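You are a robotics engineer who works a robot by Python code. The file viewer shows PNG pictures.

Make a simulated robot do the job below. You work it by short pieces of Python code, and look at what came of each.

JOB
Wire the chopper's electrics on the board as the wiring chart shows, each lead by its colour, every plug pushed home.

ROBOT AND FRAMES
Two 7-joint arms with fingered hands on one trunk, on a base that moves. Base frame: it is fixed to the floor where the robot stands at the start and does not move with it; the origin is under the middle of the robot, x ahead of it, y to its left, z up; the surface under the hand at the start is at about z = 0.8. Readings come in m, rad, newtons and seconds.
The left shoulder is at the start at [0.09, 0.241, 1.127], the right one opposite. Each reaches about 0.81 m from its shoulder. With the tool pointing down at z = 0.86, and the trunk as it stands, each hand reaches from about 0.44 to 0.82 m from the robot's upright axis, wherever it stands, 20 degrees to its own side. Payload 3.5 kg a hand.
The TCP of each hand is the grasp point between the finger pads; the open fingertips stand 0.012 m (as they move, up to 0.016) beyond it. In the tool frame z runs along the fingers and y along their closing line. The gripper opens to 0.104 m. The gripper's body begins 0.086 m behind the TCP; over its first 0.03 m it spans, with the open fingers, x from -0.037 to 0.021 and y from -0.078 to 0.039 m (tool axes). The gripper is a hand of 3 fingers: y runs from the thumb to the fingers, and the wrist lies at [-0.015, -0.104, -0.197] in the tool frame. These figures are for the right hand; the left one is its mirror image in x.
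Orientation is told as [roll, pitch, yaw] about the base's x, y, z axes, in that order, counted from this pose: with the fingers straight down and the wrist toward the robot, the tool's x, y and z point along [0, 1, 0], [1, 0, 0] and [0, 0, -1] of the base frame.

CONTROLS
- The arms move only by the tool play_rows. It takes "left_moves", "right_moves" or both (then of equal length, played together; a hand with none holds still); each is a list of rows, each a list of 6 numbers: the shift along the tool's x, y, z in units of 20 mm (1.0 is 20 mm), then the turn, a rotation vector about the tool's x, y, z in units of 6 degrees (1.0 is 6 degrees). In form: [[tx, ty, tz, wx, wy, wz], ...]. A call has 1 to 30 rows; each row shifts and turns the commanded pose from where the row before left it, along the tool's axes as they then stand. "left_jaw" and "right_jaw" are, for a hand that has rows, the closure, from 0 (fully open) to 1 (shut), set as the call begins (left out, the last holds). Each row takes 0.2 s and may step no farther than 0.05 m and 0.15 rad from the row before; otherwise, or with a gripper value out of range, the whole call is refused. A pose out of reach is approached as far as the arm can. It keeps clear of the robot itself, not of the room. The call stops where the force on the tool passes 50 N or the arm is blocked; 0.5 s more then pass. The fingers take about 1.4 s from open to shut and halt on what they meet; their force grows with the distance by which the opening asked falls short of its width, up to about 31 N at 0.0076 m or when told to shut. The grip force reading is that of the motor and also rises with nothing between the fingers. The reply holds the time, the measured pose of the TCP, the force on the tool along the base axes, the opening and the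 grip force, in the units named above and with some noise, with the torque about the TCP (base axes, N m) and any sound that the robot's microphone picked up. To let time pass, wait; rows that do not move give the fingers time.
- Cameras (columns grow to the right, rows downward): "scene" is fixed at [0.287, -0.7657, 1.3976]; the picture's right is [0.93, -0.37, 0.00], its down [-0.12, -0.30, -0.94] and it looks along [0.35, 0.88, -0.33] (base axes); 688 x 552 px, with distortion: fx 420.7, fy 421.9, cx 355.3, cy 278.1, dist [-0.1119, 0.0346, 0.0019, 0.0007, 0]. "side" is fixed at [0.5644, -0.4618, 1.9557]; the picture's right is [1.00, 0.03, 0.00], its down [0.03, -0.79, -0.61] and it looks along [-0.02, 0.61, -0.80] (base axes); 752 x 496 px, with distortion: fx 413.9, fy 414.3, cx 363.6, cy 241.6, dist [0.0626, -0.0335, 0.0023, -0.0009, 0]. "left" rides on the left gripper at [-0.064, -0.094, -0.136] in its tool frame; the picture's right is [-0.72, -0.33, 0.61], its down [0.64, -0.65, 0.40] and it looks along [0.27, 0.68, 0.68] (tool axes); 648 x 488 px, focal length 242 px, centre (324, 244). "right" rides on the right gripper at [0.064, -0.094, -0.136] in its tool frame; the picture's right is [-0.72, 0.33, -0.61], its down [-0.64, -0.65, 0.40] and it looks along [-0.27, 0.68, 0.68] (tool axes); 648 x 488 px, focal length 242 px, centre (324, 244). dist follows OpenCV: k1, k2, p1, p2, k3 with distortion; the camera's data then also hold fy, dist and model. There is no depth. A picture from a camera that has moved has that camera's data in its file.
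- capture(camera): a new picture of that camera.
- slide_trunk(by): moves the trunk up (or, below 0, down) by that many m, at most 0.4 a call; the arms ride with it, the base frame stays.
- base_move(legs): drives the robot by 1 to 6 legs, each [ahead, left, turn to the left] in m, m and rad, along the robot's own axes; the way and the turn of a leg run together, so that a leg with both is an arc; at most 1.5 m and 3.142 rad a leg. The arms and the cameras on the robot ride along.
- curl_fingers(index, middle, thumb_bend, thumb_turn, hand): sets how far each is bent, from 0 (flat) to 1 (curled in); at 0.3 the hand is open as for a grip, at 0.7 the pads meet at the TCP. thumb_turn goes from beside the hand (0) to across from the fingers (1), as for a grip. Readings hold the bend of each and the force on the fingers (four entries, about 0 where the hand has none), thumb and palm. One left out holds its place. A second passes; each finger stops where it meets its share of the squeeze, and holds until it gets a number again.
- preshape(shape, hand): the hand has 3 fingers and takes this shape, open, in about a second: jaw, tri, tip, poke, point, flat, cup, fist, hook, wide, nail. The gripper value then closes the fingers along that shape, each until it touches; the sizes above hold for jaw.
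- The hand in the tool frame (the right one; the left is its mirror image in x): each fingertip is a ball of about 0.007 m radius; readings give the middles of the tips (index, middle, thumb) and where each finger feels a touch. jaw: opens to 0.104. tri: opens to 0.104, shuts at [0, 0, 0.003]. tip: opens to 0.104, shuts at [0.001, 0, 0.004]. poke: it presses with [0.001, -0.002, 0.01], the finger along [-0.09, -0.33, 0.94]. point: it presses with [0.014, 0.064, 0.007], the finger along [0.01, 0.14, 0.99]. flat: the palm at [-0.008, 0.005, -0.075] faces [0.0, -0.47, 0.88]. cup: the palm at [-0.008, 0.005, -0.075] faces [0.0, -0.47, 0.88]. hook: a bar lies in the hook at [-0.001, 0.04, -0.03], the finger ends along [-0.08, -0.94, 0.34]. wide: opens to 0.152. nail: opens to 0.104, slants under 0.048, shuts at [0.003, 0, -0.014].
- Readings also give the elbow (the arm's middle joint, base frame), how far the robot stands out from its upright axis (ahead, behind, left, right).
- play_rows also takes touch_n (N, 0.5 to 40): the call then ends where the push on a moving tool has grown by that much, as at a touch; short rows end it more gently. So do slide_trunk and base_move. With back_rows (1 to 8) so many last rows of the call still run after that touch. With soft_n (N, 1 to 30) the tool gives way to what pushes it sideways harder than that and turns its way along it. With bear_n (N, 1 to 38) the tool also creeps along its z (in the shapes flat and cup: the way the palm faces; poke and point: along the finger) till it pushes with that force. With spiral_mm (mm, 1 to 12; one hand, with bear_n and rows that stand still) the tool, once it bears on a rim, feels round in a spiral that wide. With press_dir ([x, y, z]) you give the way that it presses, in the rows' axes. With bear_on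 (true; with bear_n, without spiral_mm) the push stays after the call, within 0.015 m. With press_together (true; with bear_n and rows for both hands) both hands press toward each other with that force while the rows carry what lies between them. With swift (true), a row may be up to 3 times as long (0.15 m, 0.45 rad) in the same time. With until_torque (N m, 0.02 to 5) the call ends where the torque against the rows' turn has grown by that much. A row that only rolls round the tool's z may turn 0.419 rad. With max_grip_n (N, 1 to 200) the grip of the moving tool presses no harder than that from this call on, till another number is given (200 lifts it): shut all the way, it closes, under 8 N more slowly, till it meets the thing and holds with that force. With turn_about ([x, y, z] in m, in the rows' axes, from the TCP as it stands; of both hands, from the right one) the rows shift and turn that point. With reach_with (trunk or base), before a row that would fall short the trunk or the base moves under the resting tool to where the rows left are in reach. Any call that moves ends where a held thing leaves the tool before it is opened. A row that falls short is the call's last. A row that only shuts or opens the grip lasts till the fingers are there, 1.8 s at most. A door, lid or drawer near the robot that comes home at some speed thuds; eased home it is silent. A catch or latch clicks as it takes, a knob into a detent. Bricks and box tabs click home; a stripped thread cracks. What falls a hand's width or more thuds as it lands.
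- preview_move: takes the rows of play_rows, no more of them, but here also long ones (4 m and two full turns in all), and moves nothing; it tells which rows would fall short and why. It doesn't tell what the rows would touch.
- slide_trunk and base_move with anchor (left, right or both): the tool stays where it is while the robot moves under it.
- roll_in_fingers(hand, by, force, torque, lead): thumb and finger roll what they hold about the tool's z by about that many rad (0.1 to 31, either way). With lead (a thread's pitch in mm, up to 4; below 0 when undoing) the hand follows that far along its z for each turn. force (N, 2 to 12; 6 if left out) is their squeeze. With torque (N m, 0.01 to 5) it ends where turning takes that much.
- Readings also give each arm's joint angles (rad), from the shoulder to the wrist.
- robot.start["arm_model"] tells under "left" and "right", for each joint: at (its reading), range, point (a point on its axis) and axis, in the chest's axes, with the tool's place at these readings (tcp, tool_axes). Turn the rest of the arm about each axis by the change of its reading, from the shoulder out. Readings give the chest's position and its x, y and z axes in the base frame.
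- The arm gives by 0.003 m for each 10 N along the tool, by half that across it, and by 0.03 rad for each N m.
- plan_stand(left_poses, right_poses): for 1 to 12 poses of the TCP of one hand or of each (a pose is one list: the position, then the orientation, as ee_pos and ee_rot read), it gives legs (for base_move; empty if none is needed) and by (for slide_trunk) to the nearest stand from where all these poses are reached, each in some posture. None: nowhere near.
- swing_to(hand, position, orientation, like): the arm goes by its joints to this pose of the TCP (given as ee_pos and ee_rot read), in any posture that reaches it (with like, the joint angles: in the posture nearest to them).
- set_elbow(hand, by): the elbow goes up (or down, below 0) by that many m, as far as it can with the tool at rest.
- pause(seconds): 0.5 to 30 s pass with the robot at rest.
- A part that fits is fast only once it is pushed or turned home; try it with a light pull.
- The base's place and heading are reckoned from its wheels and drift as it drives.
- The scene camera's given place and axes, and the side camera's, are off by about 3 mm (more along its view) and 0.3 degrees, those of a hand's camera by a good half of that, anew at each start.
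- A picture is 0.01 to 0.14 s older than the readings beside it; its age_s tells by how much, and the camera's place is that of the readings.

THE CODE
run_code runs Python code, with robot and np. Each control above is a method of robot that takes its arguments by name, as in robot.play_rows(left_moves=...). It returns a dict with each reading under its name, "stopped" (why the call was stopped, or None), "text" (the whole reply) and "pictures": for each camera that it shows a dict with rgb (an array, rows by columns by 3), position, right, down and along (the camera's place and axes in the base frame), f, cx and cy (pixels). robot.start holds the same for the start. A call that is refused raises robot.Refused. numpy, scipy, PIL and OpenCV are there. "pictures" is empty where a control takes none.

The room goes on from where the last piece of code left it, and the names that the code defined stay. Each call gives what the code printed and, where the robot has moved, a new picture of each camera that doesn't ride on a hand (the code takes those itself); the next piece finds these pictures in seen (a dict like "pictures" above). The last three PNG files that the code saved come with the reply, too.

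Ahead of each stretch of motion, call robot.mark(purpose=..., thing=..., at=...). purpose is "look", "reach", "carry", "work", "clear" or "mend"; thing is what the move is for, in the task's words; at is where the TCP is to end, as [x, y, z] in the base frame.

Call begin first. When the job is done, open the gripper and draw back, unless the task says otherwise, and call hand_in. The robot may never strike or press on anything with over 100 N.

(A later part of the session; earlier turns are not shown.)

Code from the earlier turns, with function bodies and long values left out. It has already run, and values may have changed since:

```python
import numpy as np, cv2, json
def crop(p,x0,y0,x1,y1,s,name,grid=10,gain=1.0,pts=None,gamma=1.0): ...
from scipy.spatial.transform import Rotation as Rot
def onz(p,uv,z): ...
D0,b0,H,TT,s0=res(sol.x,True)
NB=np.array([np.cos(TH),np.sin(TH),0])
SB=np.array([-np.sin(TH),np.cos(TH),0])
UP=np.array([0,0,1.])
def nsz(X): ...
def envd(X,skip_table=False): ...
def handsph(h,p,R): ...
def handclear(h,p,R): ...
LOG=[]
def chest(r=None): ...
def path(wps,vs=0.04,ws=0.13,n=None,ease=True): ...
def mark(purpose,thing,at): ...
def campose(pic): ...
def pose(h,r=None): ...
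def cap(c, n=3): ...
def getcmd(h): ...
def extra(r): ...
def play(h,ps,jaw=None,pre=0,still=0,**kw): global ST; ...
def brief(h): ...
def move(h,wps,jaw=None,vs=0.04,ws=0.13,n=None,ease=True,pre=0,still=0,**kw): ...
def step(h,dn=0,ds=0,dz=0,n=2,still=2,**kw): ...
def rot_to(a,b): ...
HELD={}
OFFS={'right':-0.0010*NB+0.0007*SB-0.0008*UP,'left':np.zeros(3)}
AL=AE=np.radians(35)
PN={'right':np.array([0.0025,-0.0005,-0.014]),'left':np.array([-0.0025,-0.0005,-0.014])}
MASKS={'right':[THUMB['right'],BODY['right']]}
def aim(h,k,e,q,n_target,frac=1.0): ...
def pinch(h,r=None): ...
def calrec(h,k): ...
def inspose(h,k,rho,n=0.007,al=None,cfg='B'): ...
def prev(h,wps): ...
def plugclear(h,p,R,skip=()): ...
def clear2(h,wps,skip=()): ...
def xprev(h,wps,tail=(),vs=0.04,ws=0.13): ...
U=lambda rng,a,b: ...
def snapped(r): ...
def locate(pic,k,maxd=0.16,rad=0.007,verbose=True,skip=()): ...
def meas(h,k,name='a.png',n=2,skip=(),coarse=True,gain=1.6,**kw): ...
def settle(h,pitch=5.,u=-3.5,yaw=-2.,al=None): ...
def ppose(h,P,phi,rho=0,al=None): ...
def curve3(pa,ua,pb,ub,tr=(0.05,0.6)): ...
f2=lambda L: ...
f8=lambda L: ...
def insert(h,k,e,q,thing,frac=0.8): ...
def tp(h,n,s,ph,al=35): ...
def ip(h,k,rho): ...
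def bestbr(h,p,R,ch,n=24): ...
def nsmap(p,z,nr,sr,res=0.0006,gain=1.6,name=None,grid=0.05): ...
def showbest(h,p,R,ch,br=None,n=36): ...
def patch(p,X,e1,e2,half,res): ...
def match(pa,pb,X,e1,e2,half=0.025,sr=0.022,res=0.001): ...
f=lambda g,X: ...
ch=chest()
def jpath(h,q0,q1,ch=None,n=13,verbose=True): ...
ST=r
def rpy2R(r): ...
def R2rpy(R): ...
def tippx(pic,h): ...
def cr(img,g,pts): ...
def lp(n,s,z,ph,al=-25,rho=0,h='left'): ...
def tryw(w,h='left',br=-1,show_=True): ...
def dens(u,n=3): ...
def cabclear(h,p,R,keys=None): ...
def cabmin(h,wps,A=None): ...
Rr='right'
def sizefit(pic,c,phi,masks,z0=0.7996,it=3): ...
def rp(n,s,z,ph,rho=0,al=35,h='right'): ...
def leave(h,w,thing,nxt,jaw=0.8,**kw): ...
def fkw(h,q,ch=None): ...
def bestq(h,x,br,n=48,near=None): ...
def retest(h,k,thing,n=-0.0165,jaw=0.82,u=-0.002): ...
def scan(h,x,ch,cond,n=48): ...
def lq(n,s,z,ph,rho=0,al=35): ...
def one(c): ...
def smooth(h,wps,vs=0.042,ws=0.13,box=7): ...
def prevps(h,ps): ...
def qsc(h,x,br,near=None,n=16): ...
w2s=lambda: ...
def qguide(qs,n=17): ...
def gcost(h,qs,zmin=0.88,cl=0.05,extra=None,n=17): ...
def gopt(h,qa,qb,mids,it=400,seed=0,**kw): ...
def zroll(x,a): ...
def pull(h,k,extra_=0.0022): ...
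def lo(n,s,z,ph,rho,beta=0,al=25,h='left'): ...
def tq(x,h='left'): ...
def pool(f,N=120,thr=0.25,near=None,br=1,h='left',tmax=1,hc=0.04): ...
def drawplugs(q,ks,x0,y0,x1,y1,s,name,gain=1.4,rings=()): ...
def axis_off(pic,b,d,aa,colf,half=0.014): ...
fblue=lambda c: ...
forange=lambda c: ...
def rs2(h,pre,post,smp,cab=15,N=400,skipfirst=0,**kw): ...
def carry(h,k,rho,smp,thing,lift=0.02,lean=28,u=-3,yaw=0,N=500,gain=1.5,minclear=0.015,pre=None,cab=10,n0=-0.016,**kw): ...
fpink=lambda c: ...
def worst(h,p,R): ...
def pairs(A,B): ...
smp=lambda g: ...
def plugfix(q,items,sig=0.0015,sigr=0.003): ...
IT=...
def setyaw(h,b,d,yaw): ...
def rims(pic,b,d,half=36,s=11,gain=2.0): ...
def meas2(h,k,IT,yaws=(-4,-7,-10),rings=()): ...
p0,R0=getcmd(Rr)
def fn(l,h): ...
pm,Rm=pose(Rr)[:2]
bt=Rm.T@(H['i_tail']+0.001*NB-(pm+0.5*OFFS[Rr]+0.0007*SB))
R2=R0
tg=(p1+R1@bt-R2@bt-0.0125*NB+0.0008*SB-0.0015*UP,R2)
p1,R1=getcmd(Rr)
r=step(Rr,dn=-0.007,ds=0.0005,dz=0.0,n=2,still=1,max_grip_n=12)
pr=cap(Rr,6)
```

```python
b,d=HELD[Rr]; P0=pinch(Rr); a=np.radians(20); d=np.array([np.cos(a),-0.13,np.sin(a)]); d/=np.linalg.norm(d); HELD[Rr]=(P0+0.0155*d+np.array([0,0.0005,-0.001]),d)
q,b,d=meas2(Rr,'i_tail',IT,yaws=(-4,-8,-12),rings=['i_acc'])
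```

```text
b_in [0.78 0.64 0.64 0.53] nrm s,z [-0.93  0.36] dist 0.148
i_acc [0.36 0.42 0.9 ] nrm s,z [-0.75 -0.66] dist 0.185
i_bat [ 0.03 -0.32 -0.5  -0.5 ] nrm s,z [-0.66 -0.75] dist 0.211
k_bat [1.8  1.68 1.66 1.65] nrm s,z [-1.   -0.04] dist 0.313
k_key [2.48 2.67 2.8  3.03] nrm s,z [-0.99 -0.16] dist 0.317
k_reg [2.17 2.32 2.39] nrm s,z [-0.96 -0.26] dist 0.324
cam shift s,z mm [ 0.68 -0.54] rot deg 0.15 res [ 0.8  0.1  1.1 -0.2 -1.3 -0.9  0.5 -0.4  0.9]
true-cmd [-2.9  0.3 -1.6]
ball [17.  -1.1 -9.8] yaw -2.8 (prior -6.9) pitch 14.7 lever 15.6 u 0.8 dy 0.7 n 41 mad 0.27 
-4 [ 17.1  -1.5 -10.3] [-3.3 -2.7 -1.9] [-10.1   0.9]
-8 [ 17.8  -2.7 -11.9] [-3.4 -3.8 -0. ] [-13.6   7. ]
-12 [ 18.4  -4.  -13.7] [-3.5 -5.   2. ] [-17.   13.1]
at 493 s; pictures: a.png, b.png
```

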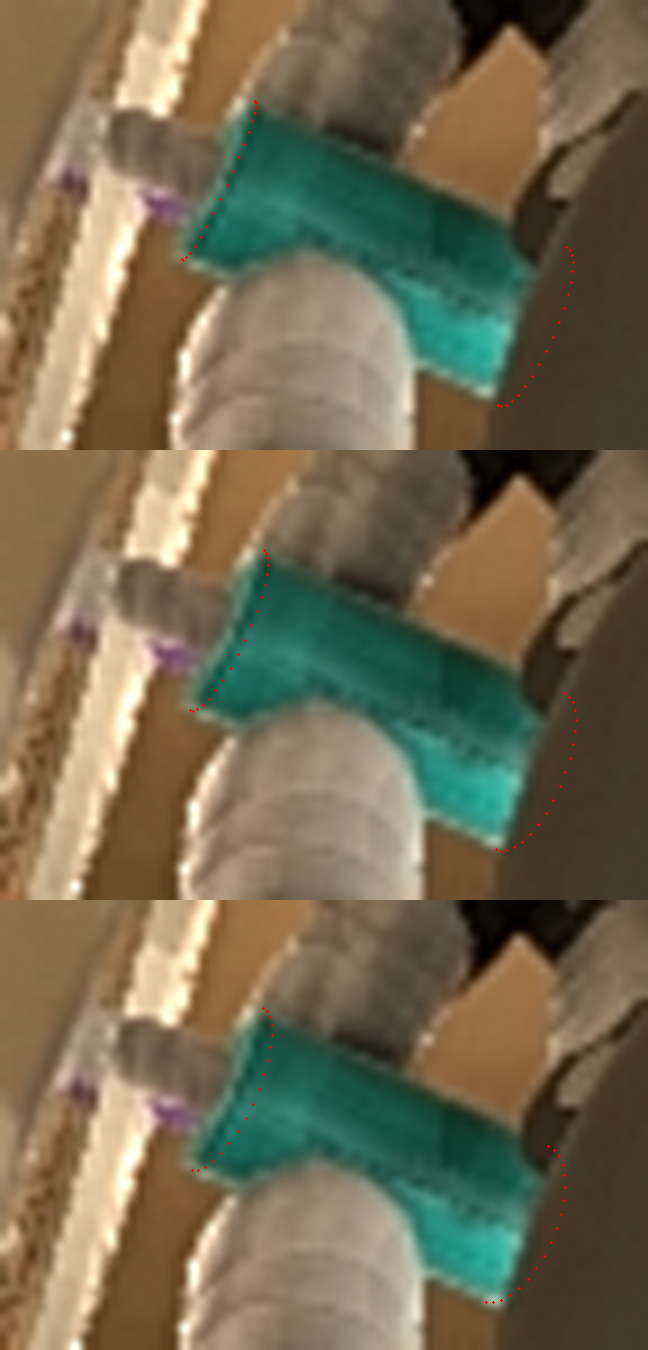

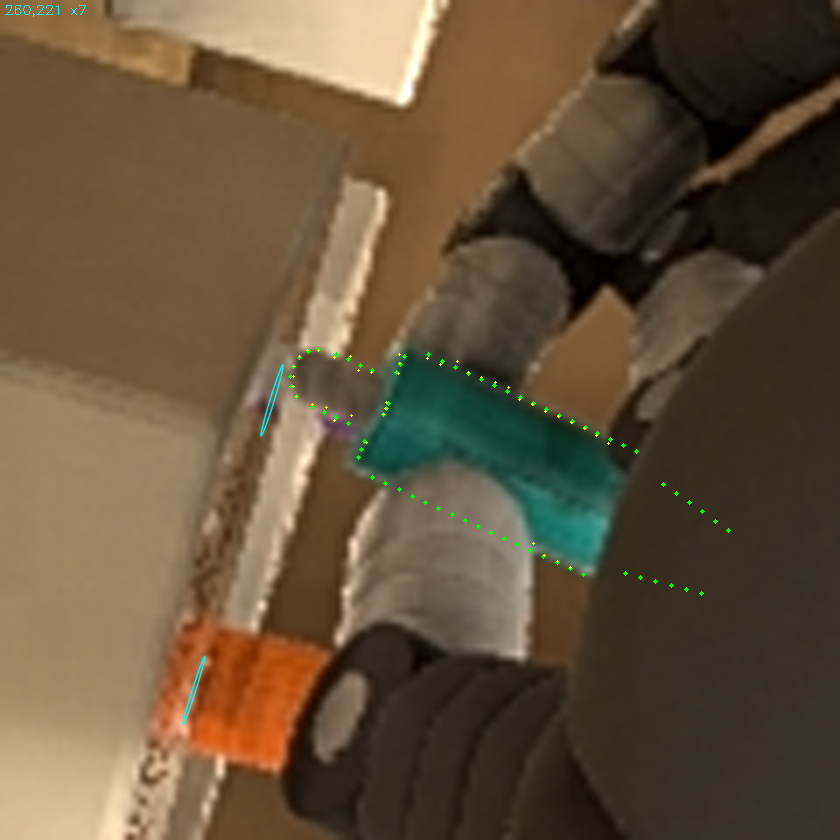

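```python
HELD[Rr]=setyaw(Rr,b,d,-3.5); b,d=HELD[Rr]; p,Rt=campose(q); e=(nsz(p+Rt@b)-nsz(H['i_tail']))[0]; print(e*1e3,np.degrees(np.array([SB,UP])@Rt@d))
for fr in(0,0.5,0.8,1.0):
    R2=Rot.from_rotvec(fr*Rot.from_matrix(rot_to(Rt@d,NB)).as_rotvec()).as_matrix()@Rt
    for dep in(0.001,0.005):
        fin=(H['i_tail']+dep*NB-R2@b,R2); print(fr,dep,'pc %.1f'%(plugclear(Rr,*fin)*1e3),worst(Rr,*fin),cabclear(Rr,*fin))
    X,r_=handsph(Rr,*fin); 
print(len(X)); print(np.c_[np.arange(len(X)),(nsz(X)*1e3).round(0),(r_*1e3).round(0),((envd(X)-r_)*1e3).round(0)].astype(int).tolist())
```

```text
[-3.2772156  -2.58209731 -2.10269028] [-9.69131598  0.15776276]
0 0.001 pc 19.3 [(9, 4.7, [-0.013, 0.242, 1.065]), (11, 4.7, [-0.012, 0.238, 1.055]), (12, 11.2, [-0.017, 0.218, 1.011])] {'pink': 62, 'purple': 174, 'blue': 89, 'orange': 35}
0 0.005 pc 19.3 [(9, 0.7, [-0.009, 0.242, 1.065]), (11, 0.7, [-0.008, 0.238, 1.055]), (12, 7.6, [-0.013, 0.218, 1.011])] {'pink': 63, 'purple': 175, 'blue': 89, 'orange': 37}
0.5 0.001 pc 20.2 [(11, 5.5, [-0.013, 0.237, 1.055]), (9, 5.7, [-0.014, 0.24, 1.065]), (12, 10.4, [-0.016, 0.217, 1.011])] {'pink': 62, 'purple': 175, 'blue': 85, 'orange': 36}
0.5 0.005 pc 20.2 [(11, 1.5, [-0.009, 0.237, 1.055]), (9, 1.7, [-0.01, 0.24, 1.065]), (12, 6.9, [-0.012, 0.217, 1.011])] {'pink': 64, 'purple': 176, 'blue': 84, 'orange': 38}
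0.8 0.001 pc 20.8 [(11, 5.9, [-0.013, 0.237, 1.055]), (9, 6.3, [-0.015, 0.24, 1.065]), (12, 9.9, [-0.016, 0.216, 1.011])] {'pink': 63, 'purple': 176, 'blue': 82, 'orange': 36}
0.8 0.005 pc 20.8 [(11, 1.9, [-0.009, 0.237, 1.055]), (9, 2.3, [-0.011, 0.24, 1.065]), (12, 6.4, [-0.012, 0.216, 1.011])] {'pink': 64, 'purple': 176, 'blue': 82, 'orange': 38}
1.0 0.001 pc 21.2 [(11, 6.2, [-0.014, 0.236, 1.055]), (9, 6.6, [-0.015, 0.239, 1.065]), (12, 9.5, [-0.015, 0.215, 1.011])] {'pink': 63, 'purple': 176, 'blue': 80, 'orange': 36}
1.0 0.005 pc 21.2 [(11, 2.2, [-0.01, 0.236, 1.055]), (9, 2.6, [-0.011, 0.239, 1.065]), (12, 6.0, [-0.011, 0.215, 1.011])] {'pink': 65, 'purple': 177, 'blue': 80, 'orange': 38}
17
[[0, 13, 145, 1174, 26, 21], [1, -11, 135, 1181, 25, 39], [2, -81, 123, 1201, 50, 64], [3, -70, 142, 1159, 42, 55], [4, -52, 166, 1114, 32, 43], [5, -47, 166, 1081, 30, 31], [6, -43, 163, 1054, 26, 33], [7, -34, 177, 1031, 21, 22], [8, -27, 203, 1090, 22, 8], [9, -11, 239, 1065, 8, 3], [10, -18, 227, 1078, 9, 9], [11, -10, 236, 1055, 8, 2], [12, -11, 215, 1011, 8, 6], [13, -16, 195, 1005, 8, 15], [14, -22, 183, 1015, 9, 22], [15, -14, 205, 1008, 8, 10], [16, -32, 205, 1014, 8, 24]]
at 493 s; pictures: none, as the robot has not moved
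```

```python
t1=aim(Rr,'i_tail',e,q,-0.0045,0.95); t2=(t1[0]+0.0065*NB,t1[1]); print(prev(Rr,[t1,(t1[0]+0.02*NB,t1[1])])[1])
mark('work','teal lead',t2[0]); r=play(Rr,path([getcmd(Rr),t1],n=3,ease=False)+[t1,(0.5*(t1[0]+t2[0]),t1[1]),t2],max_grip_n=20); brief(Rr); calrec(Rr,'i_tail'); print(ST['right_fingertips'],ST['right_finger forces'])
pr=cap(Rr,6); crop(pr,285,250,365,318,11,'a.png',gain=2.0,grid=10)
```

```text
every row is in reach
t 494.7 right pos [0.657, 0.236, 1.0269] F(n,s,z) [-4.1 -0.5 -3.3] w 0.0055 gf 16.9 touch [[4.0, 6.1, -12.8], None, [-1.0, -5.8, -15.7]] []
{'h': 'right', 'k': 'i_tail', 'cmd': array([-11.6,   0.7,   1.5]), 'meas': array([-15.6,   1.8,  -0.9]), 'F': array([-4.1, -0.5, -3.3])}
[[0.004, 0.0097, -0.0124], [-0.0088, -0.0029, -0.0576], [-0.0013, -0.0109, -0.0171]] [11.9, 0.1, 0.0, 0.0, 8.9, 0.0]
at 496 s; pictures: scene, side, a.png
```

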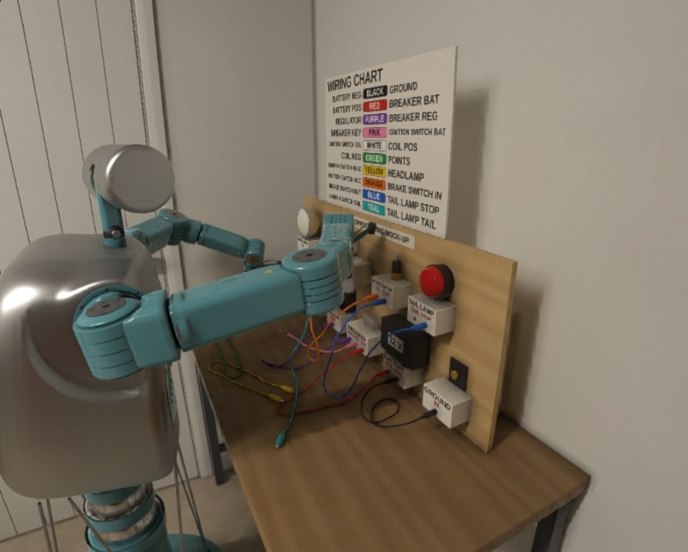

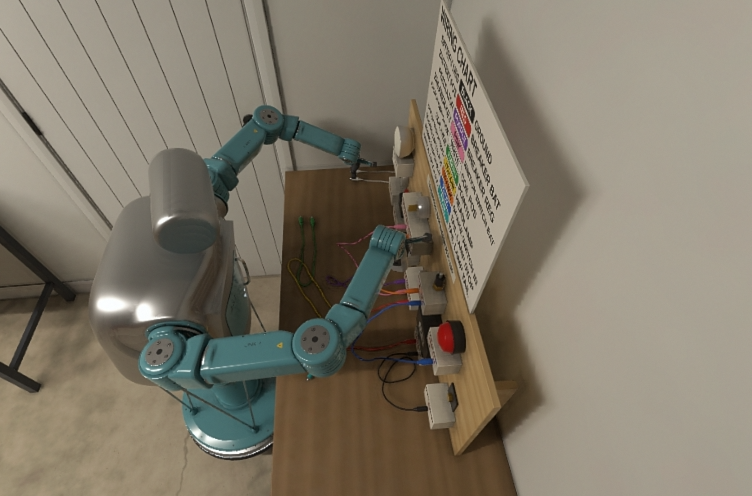

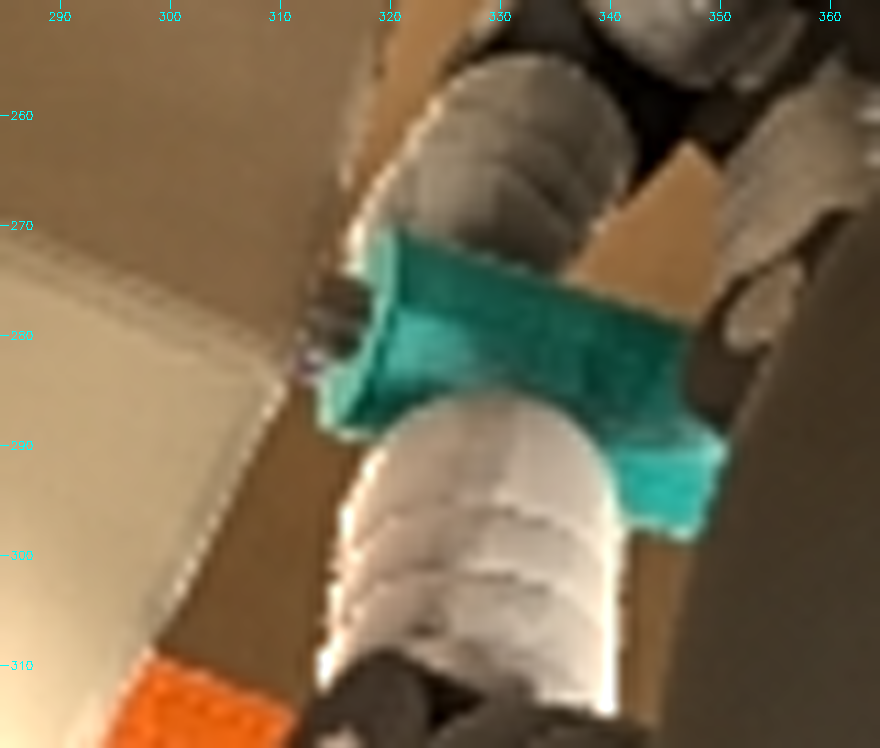

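```python
p1,R1=getcmd(Rr); pm,Rm=pose(Rr)[:2]; bt=Rm.T@(H['i_tail']-0.005*NB-0.001*UP-(pm+0.5*OFFS[Rr]+0.0007*SB))
R2=Rot.from_rotvec(np.radians(8)*SB).as_matrix()@R1; print((R2@R1.T@NB)[2])
tg=(p1+R1@bt-R2@bt,R2); print(worst(Rr,pm+Rm@bt-R2@R1.T@Rm@bt,R2@R1.T@Rm),prev(Rr,[tg,(tg[0]+0.012*NB,R2)])[1])
mark('work','teal lead',tg[0]+0.006*NB); r=move(Rr,[tg],n=2,ease=False,still=1,max_grip_n=20); calrec(Rr,'i_tail'); print(ST['right_fingertips'],ST['right_finger forces'])
pr=cap(Rr,6); crop(pr,285,250,365,318,11,'a.png',gain=2.0,grid=10)
```

```text
-0.13917310096006552
[(9, -0.7, [-0.008, 0.239, 1.064]), (11, 0.3, [-0.008, 0.236, 1.055]), (8, 3.0, [-0.02, 0.203, 1.092])] every row is in reach
t 496.4 right pos [0.657, 0.2363, 1.0284] F(n,s,z) [-2.1 -2.4 -4.5] w 0.0049 gf 20.0 touch [[4.4, 6.6, -13.0], None, [-1.7, -3.7, -17.0]] []
{'h': 'right', 'k': 'i_tail', 'cmd': array([-12.7,   0.1,   2.2]), 'meas': array([-17.2,   1.2,   1. ]), 'F': array([-2.1, -2.4, -4.5])}
[[0.004, 0.0097, -0.0124], [-0.0088, -0.0029, -0.0576], [-0.0029, -0.009, -0.0184]] [19.5, 0.0, 0.1, 0.0, 14.9, 0.0]
at 496 s; pictures: scene, side, a.png
```

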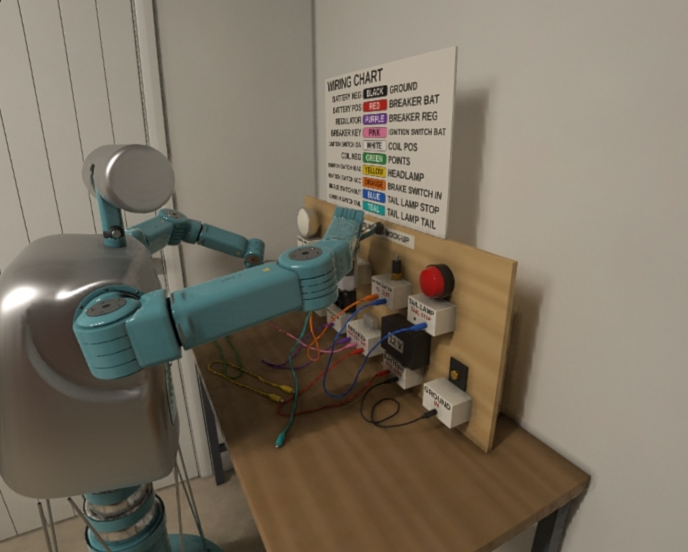

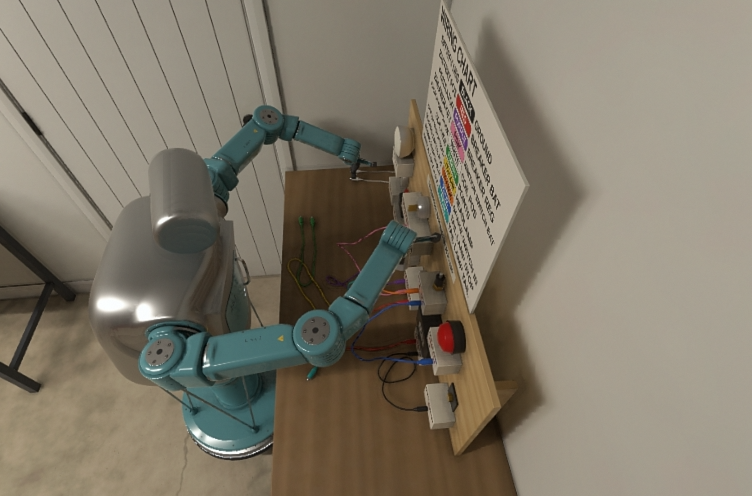

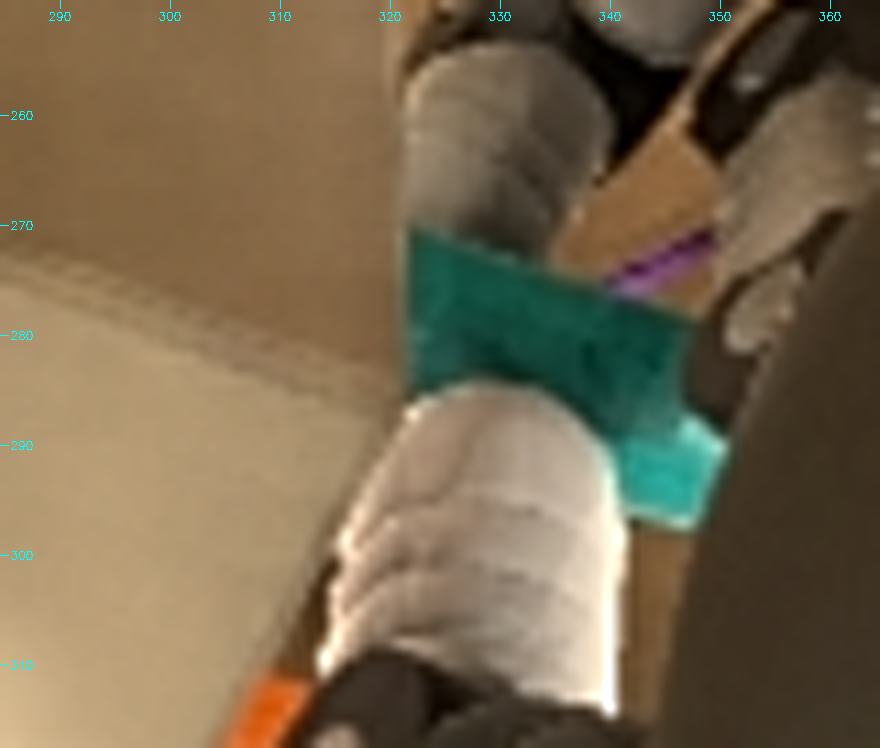

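```python
p2,R2=getcmd(Rr); R3=Rot.from_rotvec(np.radians(-6)*SB).as_matrix()@R2
tg=(p2+R2@bt-R3@bt-0.0005*UP-0.0005*SB,R3)
r=move(Rr,[tg],n=2,ease=False,still=2,max_grip_n=10); calrec(Rr,'i_tail'); print(ST['right_fingertips'],ST['right_finger forces'])
pr=cap(Rr,6); crop(pr,285,250,365,318,11,'a.png',gain=2.0,grid=10)
```

```text
t 497.5 right pos [0.6575, 0.2358, 1.028] F(n,s,z) [-1.6 -1.1 -1.7] w 0.005 gf 10.6 touch [[3.1, 6.6, -12.9], None, [-1.1, -5.5, -16.2]] []
{'h': 'right', 'k': 'i_tail', 'cmd': array([-12.4,   0.3,   1.2]), 'meas': array([-15.4,   0.9,   0.2]), 'F': array([-1.6, -1.1, -1.7])}
[[0.0036, 0.0102, -0.0123], [-0.0088, -0.0029, -0.0576], [-0.0024, -0.0111, -0.0174]] [11.5, 0.1, 0.1, 0.0, 9.6, 0.0]
at 498 s; pictures: scene, side, a.png
```

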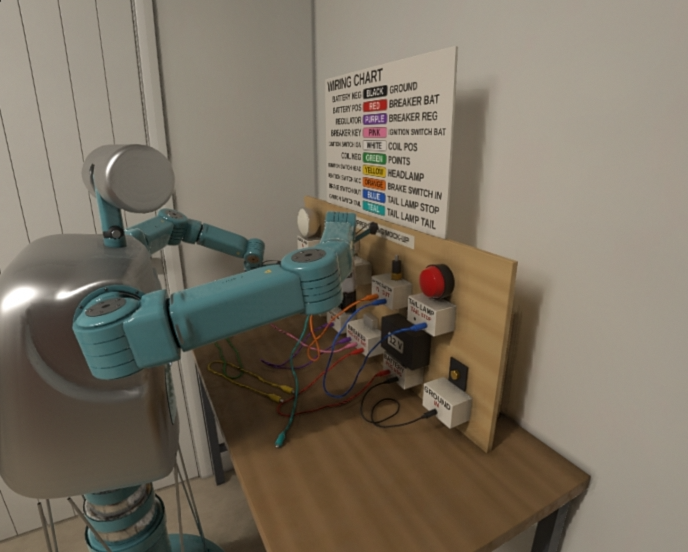

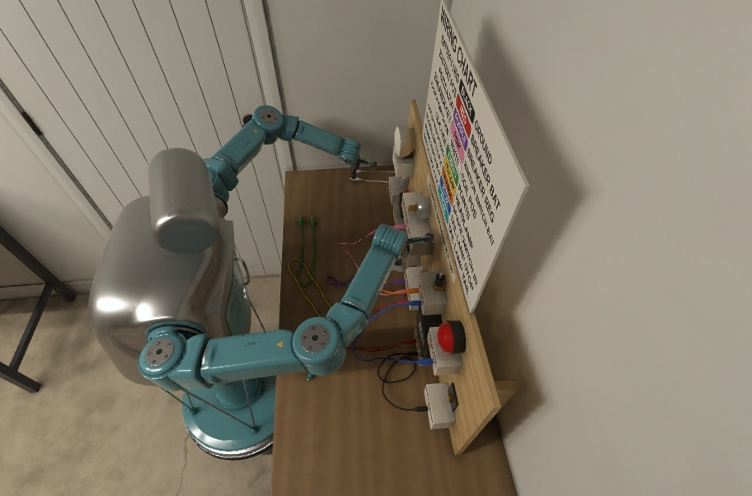

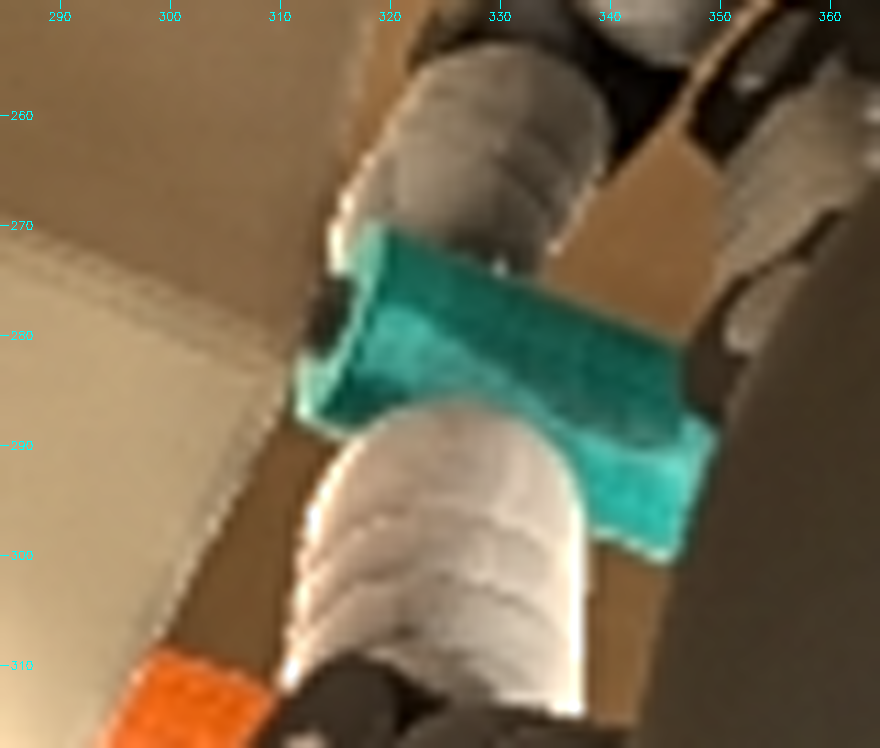

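```python
p2,R2=getcmd(Rr); pd=(R2.T@NB).tolist(); CMD0=(p2.copy(),R2.copy())
r=play(Rr,[getcmd(Rr)],None,0,5,bear_n=14,spiral_mm=3,press_dir=pd,max_grip_n=18); brief(Rr); print(extra(r)); calrec(Rr,'i_tail'); print(ST['right_fingertips'],ST['right_finger forces'])
pr=cap(Rr,6); crop(pr,285,250,365,318,11,'a.png',gain=2.0,grid=10)
```

```text
t 501.5 right pos [0.6631, 0.2379, 1.0241] F(n,s,z) [-6.2 -1.8 -0.8] w 0.0051 gf 17.6 touch [[2.2, 5.8, -13.5], None, [-2.8, -4.6, -16.8]] ['the right tool went since the first touch: [0.0057, -0.0004, -0.0009]', 'stopped in row 5 (right hand): it sank and bears again, or is held from two sides; the commanded pose is now the measured one']
['the right tool went since the first touch: [0.0057, -0.0004, -0.0009]', 'stopped in row 5 (right hand): it sank and bears again, or is held from two sides; the commanded pose is now the measured one']
{'h': 'right', 'k': 'i_tail', 'cmd': array([-10. ,   0.5,  -3.3]), 'meas': array([-13. ,   1.2,  -2.2]), 'F': array([-6.2, -1.8, -0.8])}
[[0.0034, 0.009, -0.0126], [-0.0088, -0.0029, -0.0576], [-0.0048, -0.0089, -0.0184]] [18.9, 0.1, 0.0, 0.1, 19.2, 0.0]
at 502 s; pictures: scene, side, a.png
```

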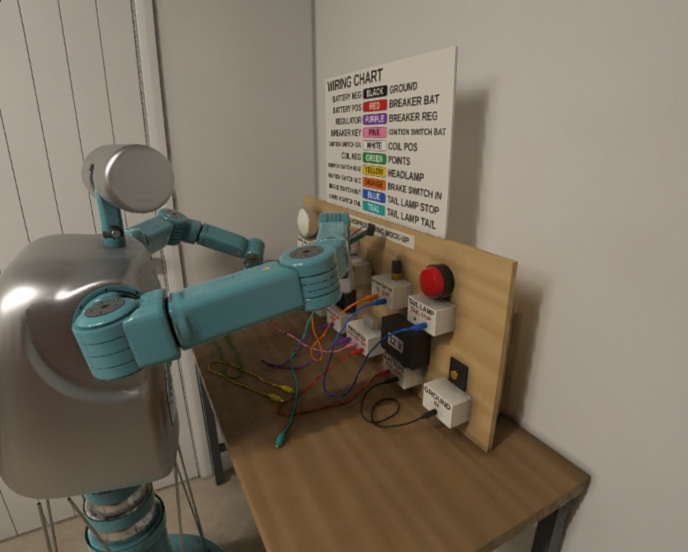

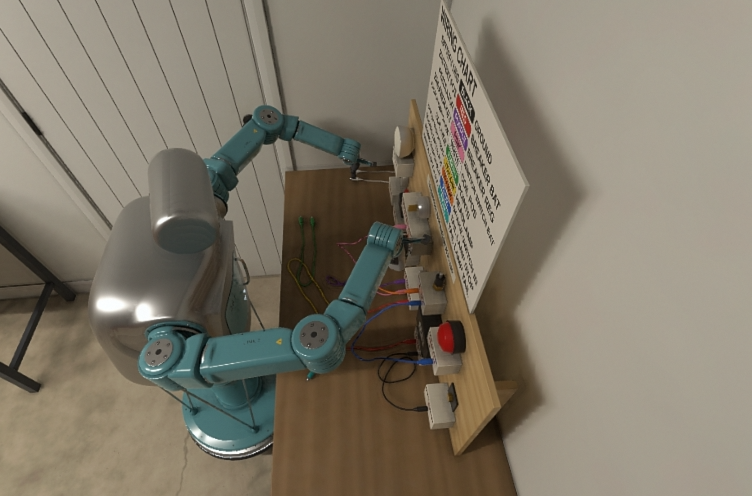

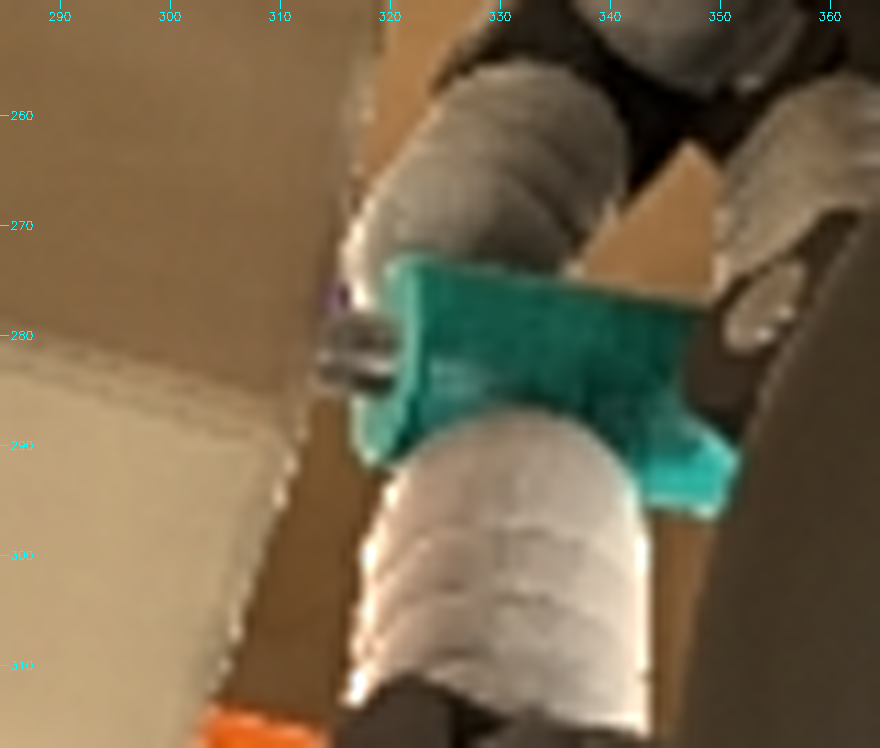

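```python
pd_=cap('side',4); ps_=cap('scene',4)
nsmap(pd_,0.80,(-0.42,0.02),(-0.35,0.4),res=0.0008,name='a.png'); nsmap(ps_,0.80,(-0.42,0.02),(-0.35,0.4),res=0.0008,name='b.png')
```

```text
at 502 s; pictures: a.png, b.png
```

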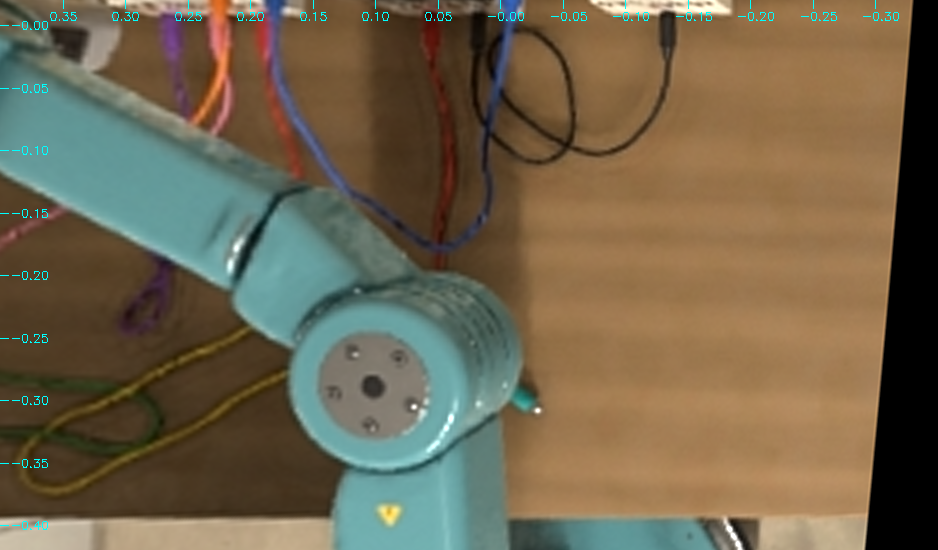

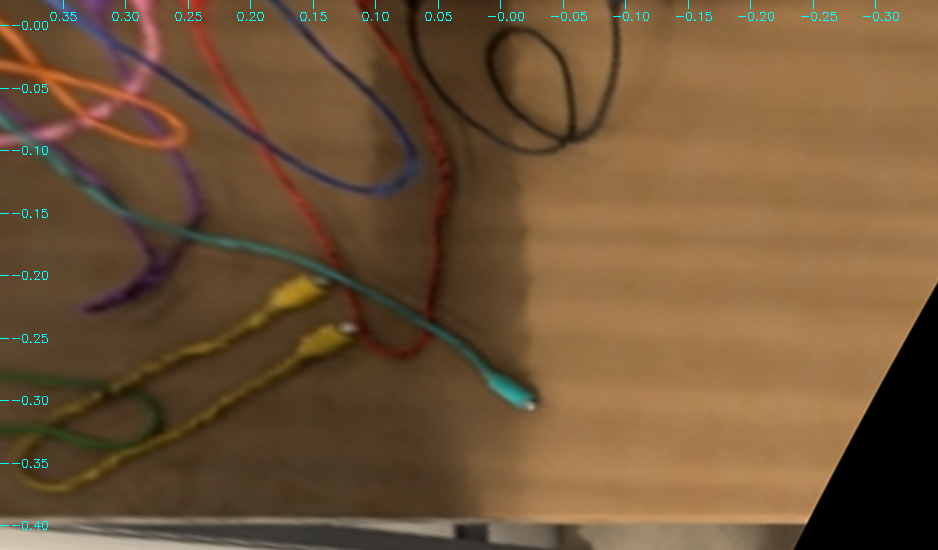

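```python
for k,idx in(('reg',[82,83]),('i_bat',[96,97]),('ground',[114,115]),('bat_neg',[122,123]),('b_out',[141,142]),('t_stop',[149,150]),('i_acc',[166,167,168,169,170]),('i_tail',[172,173,174,175,176])):
    for i in idx:
        l=LOG[i]; p,R=pose(Rr,l)[:2]; T_=np.array(l['right_fingertips']); P0=(T_[0]+T_[2])/2; Rn=np.array([NB,SB,UP])@R
        print(k,i,'pinch',((nsz(p+R@P0)-nsz(H[k]))[0]*1e3).round(1),'F',fn(l,Rr),'z',Rn[:,2].round(2),'y',Rn[:,1].round(2),'gf',l['right_finger_force'],'w',l['right_gripper_width'],(T_[[0,2]]*1e3).round(1).tolist())
print(MASKS.keys(),AL,PN)
for n_,s_,ph in((-0.27,-0.16,-45),(-0.25,-0.2,-45),(-0.24,-0.2,-60),(-0.25,-0.25,0),(-0.3,-0.01,-120),(-0.27,-0.12,80)):
    h_,P=tp(Rr,n_,s_,ph,33); print(n_,s_,ph,cabclear(Rr,*P),round(handclear(Rr,*P),3))
```

```text
reg 82 pinch [-27.   -6.6   5.2] F [-2.3  0.4  0.2] z [ 0.47  0.59 -0.66] y [ 0.04 -0.76 -0.65] gf 7.1 w 0.0017 [[2.9, 7.0, -12.1], [4.1, -15.0, -14.0]]
reg 83 pinch [-17.5  -7.6   4.7] F [-15.2  -1.7  -1.2] z [ 0.47  0.59 -0.66] y [ 0.04 -0.76 -0.65] gf 29.9 w 0.0006 [[3.8, 6.7, -11.6], [3.1, -13.7, -12.8]]
i_bat 96 pinch [-21.7  -6.5   4.3] F [-3.9  0.6  0. ] z [ 0.52  0.58 -0.62] y [-0.05 -0.7  -0.71] gf 11.5 w 0.0067 [[2.9, 10.0, -12.7], [2.6, -12.0, -15.3]]
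i_bat 97 pinch [-14.3  -5.3   3.9] F [-14.9  -2.2  -0.7] z [ 0.52  0.58 -0.62] y [-0.05 -0.71 -0.71] gf 30.2 w 0.0063 [[3.7, 11.5, -12.9], [1.6, -11.6, -15.9]]
ground 114 pinch [-22.9  -1.9   2.9] F [-4.  -0.1  0.8] z [ 0.43  0.47 -0.77] y [ 0.05 -0.87 -0.5 ] gf 11.7 w 0.0064 [[3.4, 9.1, -14.4], [2.6, -14.2, -15.3]]
ground 115 pinch [-16.   -2.8   2. ] F [-17.6   2.2   1.3] z [ 0.43  0.47 -0.78] y [ 0.05 -0.87 -0.5 ] gf 30.5 w 0.0064 [[2.4, 10.2, -13.4], [1.3, -11.8, -15.8]]
bat_neg 122 pinch [-21.6  -6.7   3.4] F [-2.8  0.2  0.8] z [ 0.64  0.63 -0.44] y [ 0.01 -0.58 -0.82] gf 8.4 w 0.0047 [[2.8, 9.1, -12.1], [3.8, -13.4, -15.4]]
bat_neg 123 pinch [-9.4 -6.6  5.4] F [-14.1  -0.2   3.9] z [ 0.64  0.63 -0.44] y [ 0.01 -0.58 -0.82] gf 30.0 w 0.0039 [[2.8, 9.1, -12.1], [4.7, -13.1, -14.9]]
b_out 141 pinch [-19.7  -0.7   3.9] F [-4.3 -0.9 -1.3] z [ 0.46  0.8  -0.38] y [-0.02 -0.42 -0.91] gf 11.4 w 0.0067 [[4.0, 9.2, -13.7], [3.2, -14.1, -14.4]]
b_out 142 pinch [-12.2  -1.    1.3] F [-15.1  -2.3  -2. ] z [ 0.46  0.8  -0.38] y [-0.02 -0.42 -0.91] gf 30.0 w 0.0053 [[4.0, 8.3, -13.7], [2.6, -11.1, -15.3]]
t_stop 149 pinch [-22.6  -1.9   1.6] F [-4.5 -0.1 -1.2] z [ 0.4   0.84 -0.37] y [ 0.03 -0.42 -0.91] gf 12.4 w 0.0079 [[4.5, 10.2, -13.1], [2.8, -12.2, -14.5]]
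t_stop 150 pinch [-15.4  -1.8   2.8] F [-18.8  -1.4  -0.5] z [ 0.39  0.84 -0.38] y [ 0.03 -0.42 -0.91] gf 29.6 w 0.0065 [[3.2, 10.4, -12.8], [1.8, -11.1, -16.5]]
i_acc 166 pinch [-328.  -203.5 -225.5] F [-1.   1.1  5.1] z [-0.32 -0.36 -0.87] y [-0.75  0.66  0.  ] gf 10.1 w 0.011 [[3.2, 10.5, -15.4], [2.8, -13.5, -16.5]]
i_acc 167 pinch [-36.9  -4.6   0.8] F [-0.2 -0.7  0.9] z [ 0.37  0.85 -0.38] y [-0.   -0.41 -0.91] gf 4.6 w 0.0079 [[4.4, 10.6, -14.0], [3.4, -12.7, -14.7]]
i_acc 168 pinch [-20.4   1.4   1.5] F [-4.3 -0.5  0. ] z [ 0.33  0.86 -0.39] y [-0.03 -0.41 -0.91] gf 11.0 w 0.0081 [[2.7, 9.6, -14.4], [2.1, -13.1, -15.3]]
i_acc 169 pinch [-11.    1.3   1.5] F [-15.3  -1.8  -2.4] z [ 0.32  0.86 -0.4 ] y [-0.04 -0.41 -0.91] gf 29.9 w 0.0073 [[2.7, 9.6, -14.4], [0.4, -10.1, -16.9]]
i_acc 170 pinch [-13.1  -0.3   0.6] F [3.9 1.7 2. ] z [ 0.33  0.86 -0.39] y [-0.03 -0.41 -0.91] gf 14.8 w 0.006 [[3.5, 9.4, -12.1], [1.2, -11.9, -16.1]]
i_tail 172 pinch [-336.9 -381.8 -225. ] F [ 0.8 -1.   5.5] z [-0.54 -0.1  -0.84] y [-0.19  0.98  0.  ] gf 0.1 w 0.0206 [[3.3, 17.0, -14.0], [3.3, -17.5, -14.5]]
i_tail 173 pinch [-336.8 -382.2 -225.8] F [ 0.4 -0.6  4.1] z [-0.54 -0.1  -0.84] y [-0.19  0.98  0.  ] gf 10.5 w 0.0093 [[4.1, 9.3, -14.4], [2.9, -12.5, -16.2]]
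i_tail 174 pinch [-35.5  -1.2   2.4] F [-0.5  0.2  0.6] z [ 0.48  0.8  -0.36] y [ 0.   -0.4  -0.91] gf 4.8 w 0.0068 [[2.9, 9.7, -13.8], [2.8, -13.6, -14.5]]
i_tail 175 pinch [-22.1   2.3  -0.8] F [-3.4 -0.5 -0.4] z [ 0.43  0.82 -0.37] y [-0.03 -0.4  -0.92] gf 10.2 w 0.0067 [[2.8, 10.6, -13.4], [2.1, -12.7, -14.6]]
i_tail 176 pinch [-16.9  -0.5  -0.3] F [-16.5   0.2  -1. ] z [ 0.43  0.82 -0.38] y [-0.03 -0.4  -0.91] gf 30.1 w 0.0057 [[4.1, 8.6, -14.3], [-1.6, -10.4, -17.0]]
dict_keys(['right', 'left']) 0.6108652381980153 {'right': array([ 0.0025, -0.0005, -0.014 ]), 'left': array([-0.0025, -0.0005, -0.014 ])}
-0.27 -0.16 -45 {'pink': 228, 'purple': 260, 'blue': 65, 'orange': 181} 0.001
-0.25 -0.2 -45 {'pink': 252, 'purple': 291, 'blue': 62, 'orange': 190} 0.001
-0.24 -0.2 -60 {'pink': 227, 'purple': 287, 'blue': 36, 'orange': 160} 0.001
-0.25 -0.25 0 {'pink': 369, 'purple': 413, 'blue': 158, 'orange': 307} 0.001
-0.3 -0.01 -120 {'pink': 132, 'purple': 206, 'blue': -43, 'orange': 60} 0.001
-0.27 -0.12 80 {'pink': 347, 'purple': 383, 'blue': 141, 'orange': 322} 0.001
at 502 s; pictures: none, as the robot has not moved
```

```python
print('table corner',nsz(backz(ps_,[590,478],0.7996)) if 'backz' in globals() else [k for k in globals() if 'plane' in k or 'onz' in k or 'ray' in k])
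p0,R0=getcmd(Rr); ch=chest() if callable(globals().get('chest')) else ch
pre=[(p0-0.04*NB+0.002*UP,R0)]
def smp(g):
    return [rp(g.uniform(-.17,-.12),g.uniform(.17,.22),g.uniform(1.08,1.14),g.uniform(-10,15),66,30),
            rp(g.uniform(-.27,-.2),g.uniform(-.14,-.08),g.uniform(1.24,1.27),g.uniform(-35,20),g.uniform(40,75),33),
            rp(g.uniform(-.28,-.22),g.uniform(-.4,-.36),g.uniform(1.08,1.14),g.uniform(-45,-10),g.uniform(10,50),33)]
post=[rp(-0.24,-0.37,0.86,-40,0,33),rp(-0.24,-0.37,0.815,-40,0,33)]
w=rs2(Rr,pre,post,smp,cab=15,N=200,minclear=0.010,skip=('i_tail',))
if w:
    for x_ in w: print(nsz(x_[0]+x_[1]@PN[Rr]).round(3))
    print(clear2(Rr,w)); print(xprev(Rr,w))
for ph in(60,90,110): h_,P=tp(Rr,-0.27,-0.04,ph,33); print(ph,cabclear(Rr,*P),showbest(Rr,*P,ch,1))
```

```text
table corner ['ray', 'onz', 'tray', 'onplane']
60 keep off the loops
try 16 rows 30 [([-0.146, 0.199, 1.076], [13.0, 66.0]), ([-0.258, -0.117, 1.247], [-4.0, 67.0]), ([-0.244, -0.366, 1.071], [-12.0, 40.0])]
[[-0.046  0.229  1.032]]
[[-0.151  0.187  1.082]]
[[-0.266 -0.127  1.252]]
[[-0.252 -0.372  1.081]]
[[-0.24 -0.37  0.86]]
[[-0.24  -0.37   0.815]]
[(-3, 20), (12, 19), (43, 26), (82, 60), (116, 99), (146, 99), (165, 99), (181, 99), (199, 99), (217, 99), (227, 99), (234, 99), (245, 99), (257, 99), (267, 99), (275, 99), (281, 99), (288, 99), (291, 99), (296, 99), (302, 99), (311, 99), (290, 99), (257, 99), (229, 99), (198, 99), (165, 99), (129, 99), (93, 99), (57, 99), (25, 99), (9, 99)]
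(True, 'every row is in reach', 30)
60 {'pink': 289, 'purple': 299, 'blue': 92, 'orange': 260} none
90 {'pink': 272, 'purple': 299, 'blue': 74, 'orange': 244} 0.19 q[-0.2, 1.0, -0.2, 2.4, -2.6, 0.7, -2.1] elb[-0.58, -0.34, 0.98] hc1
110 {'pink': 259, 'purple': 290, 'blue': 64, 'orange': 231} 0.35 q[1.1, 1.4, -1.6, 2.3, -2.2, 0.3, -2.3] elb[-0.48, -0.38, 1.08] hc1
at 502 s; pictures: scene, side
```

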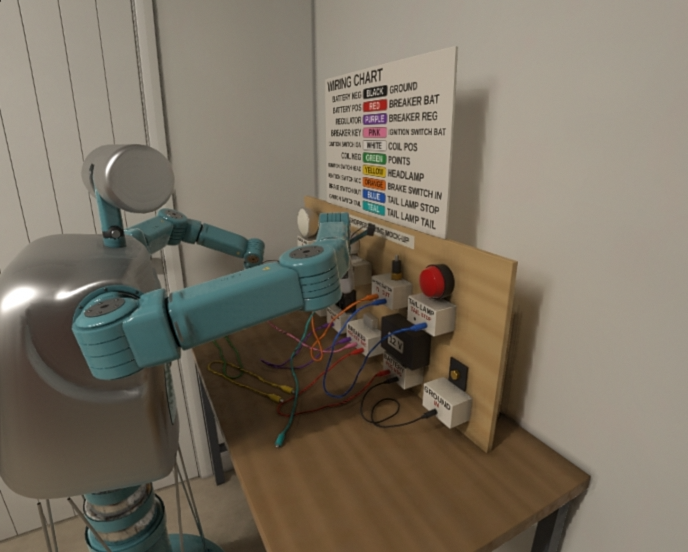

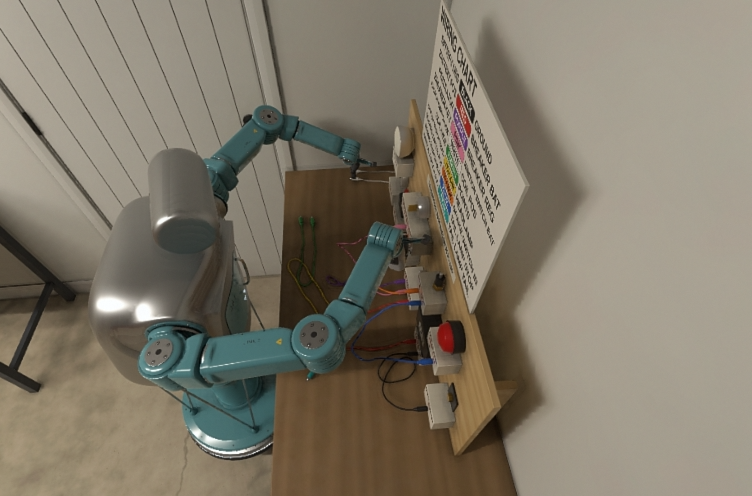

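```python
print('corner',nsz(onz(ps_,[590,478],0.7996)).round(3))
phs=(-140,-110,-80,-50,-20,10,40,70,100)
print('           ',phs)
for n_,s_ in((-0.3,0.0),(-0.3,-0.15),(-0.18,-0.2),(-0.3,-0.3),(-0.18,-0.35),(-0.1,-0.35),(-0.24,-0.45)):
    row=[]
    for ph in phs:
        h_,P=tp(Rr,n_,s_,ph,33); a=qsc(Rr,P,1,n=12)[0]; b_=qsc(Rr,P,-1,n=12)[0]; row.append('%5.2f/%5.2f%s'%(a,b_,'*' if min(cabclear(Rr,*P).values())<5 else ' '))
    print((n_,s_),' '.join(row))
for k,rhos in(('t_tail',(-40,-24,-10,90,110)),('i_tail',(35,50,66))):
    for rho in rhos:
        P=inspose(Rr,k,rho,al=np.radians(28)); print(k,rho,'%.2f/%.2f'%(qsc(Rr,P,1)[0],qsc(Rr,P,-1)[0]),'hc %.1f pc %.1f'%(handclear(Rr,*P)*1e3,plugclear(Rr,*P)*1e3),cabclear(Rr,*P))
```

```text
Traceback (most recent call last):
  File "code268", line 1, in <module>
    print('corner',nsz(onz(ps_,[590,478],0.7996)).round(3))
                       ~~~^^^^^^^^^^^^^^^^^^^^^^
  File "code4", line 30, in onz
    t,v=ray(p,uv); return t+v*(z-t[2])/v[2]
        ~~~^^^^^^
TypeError: 'numpy.ndarray' object is not callable
at 502 s; pictures: none, as the robot has not moved
```

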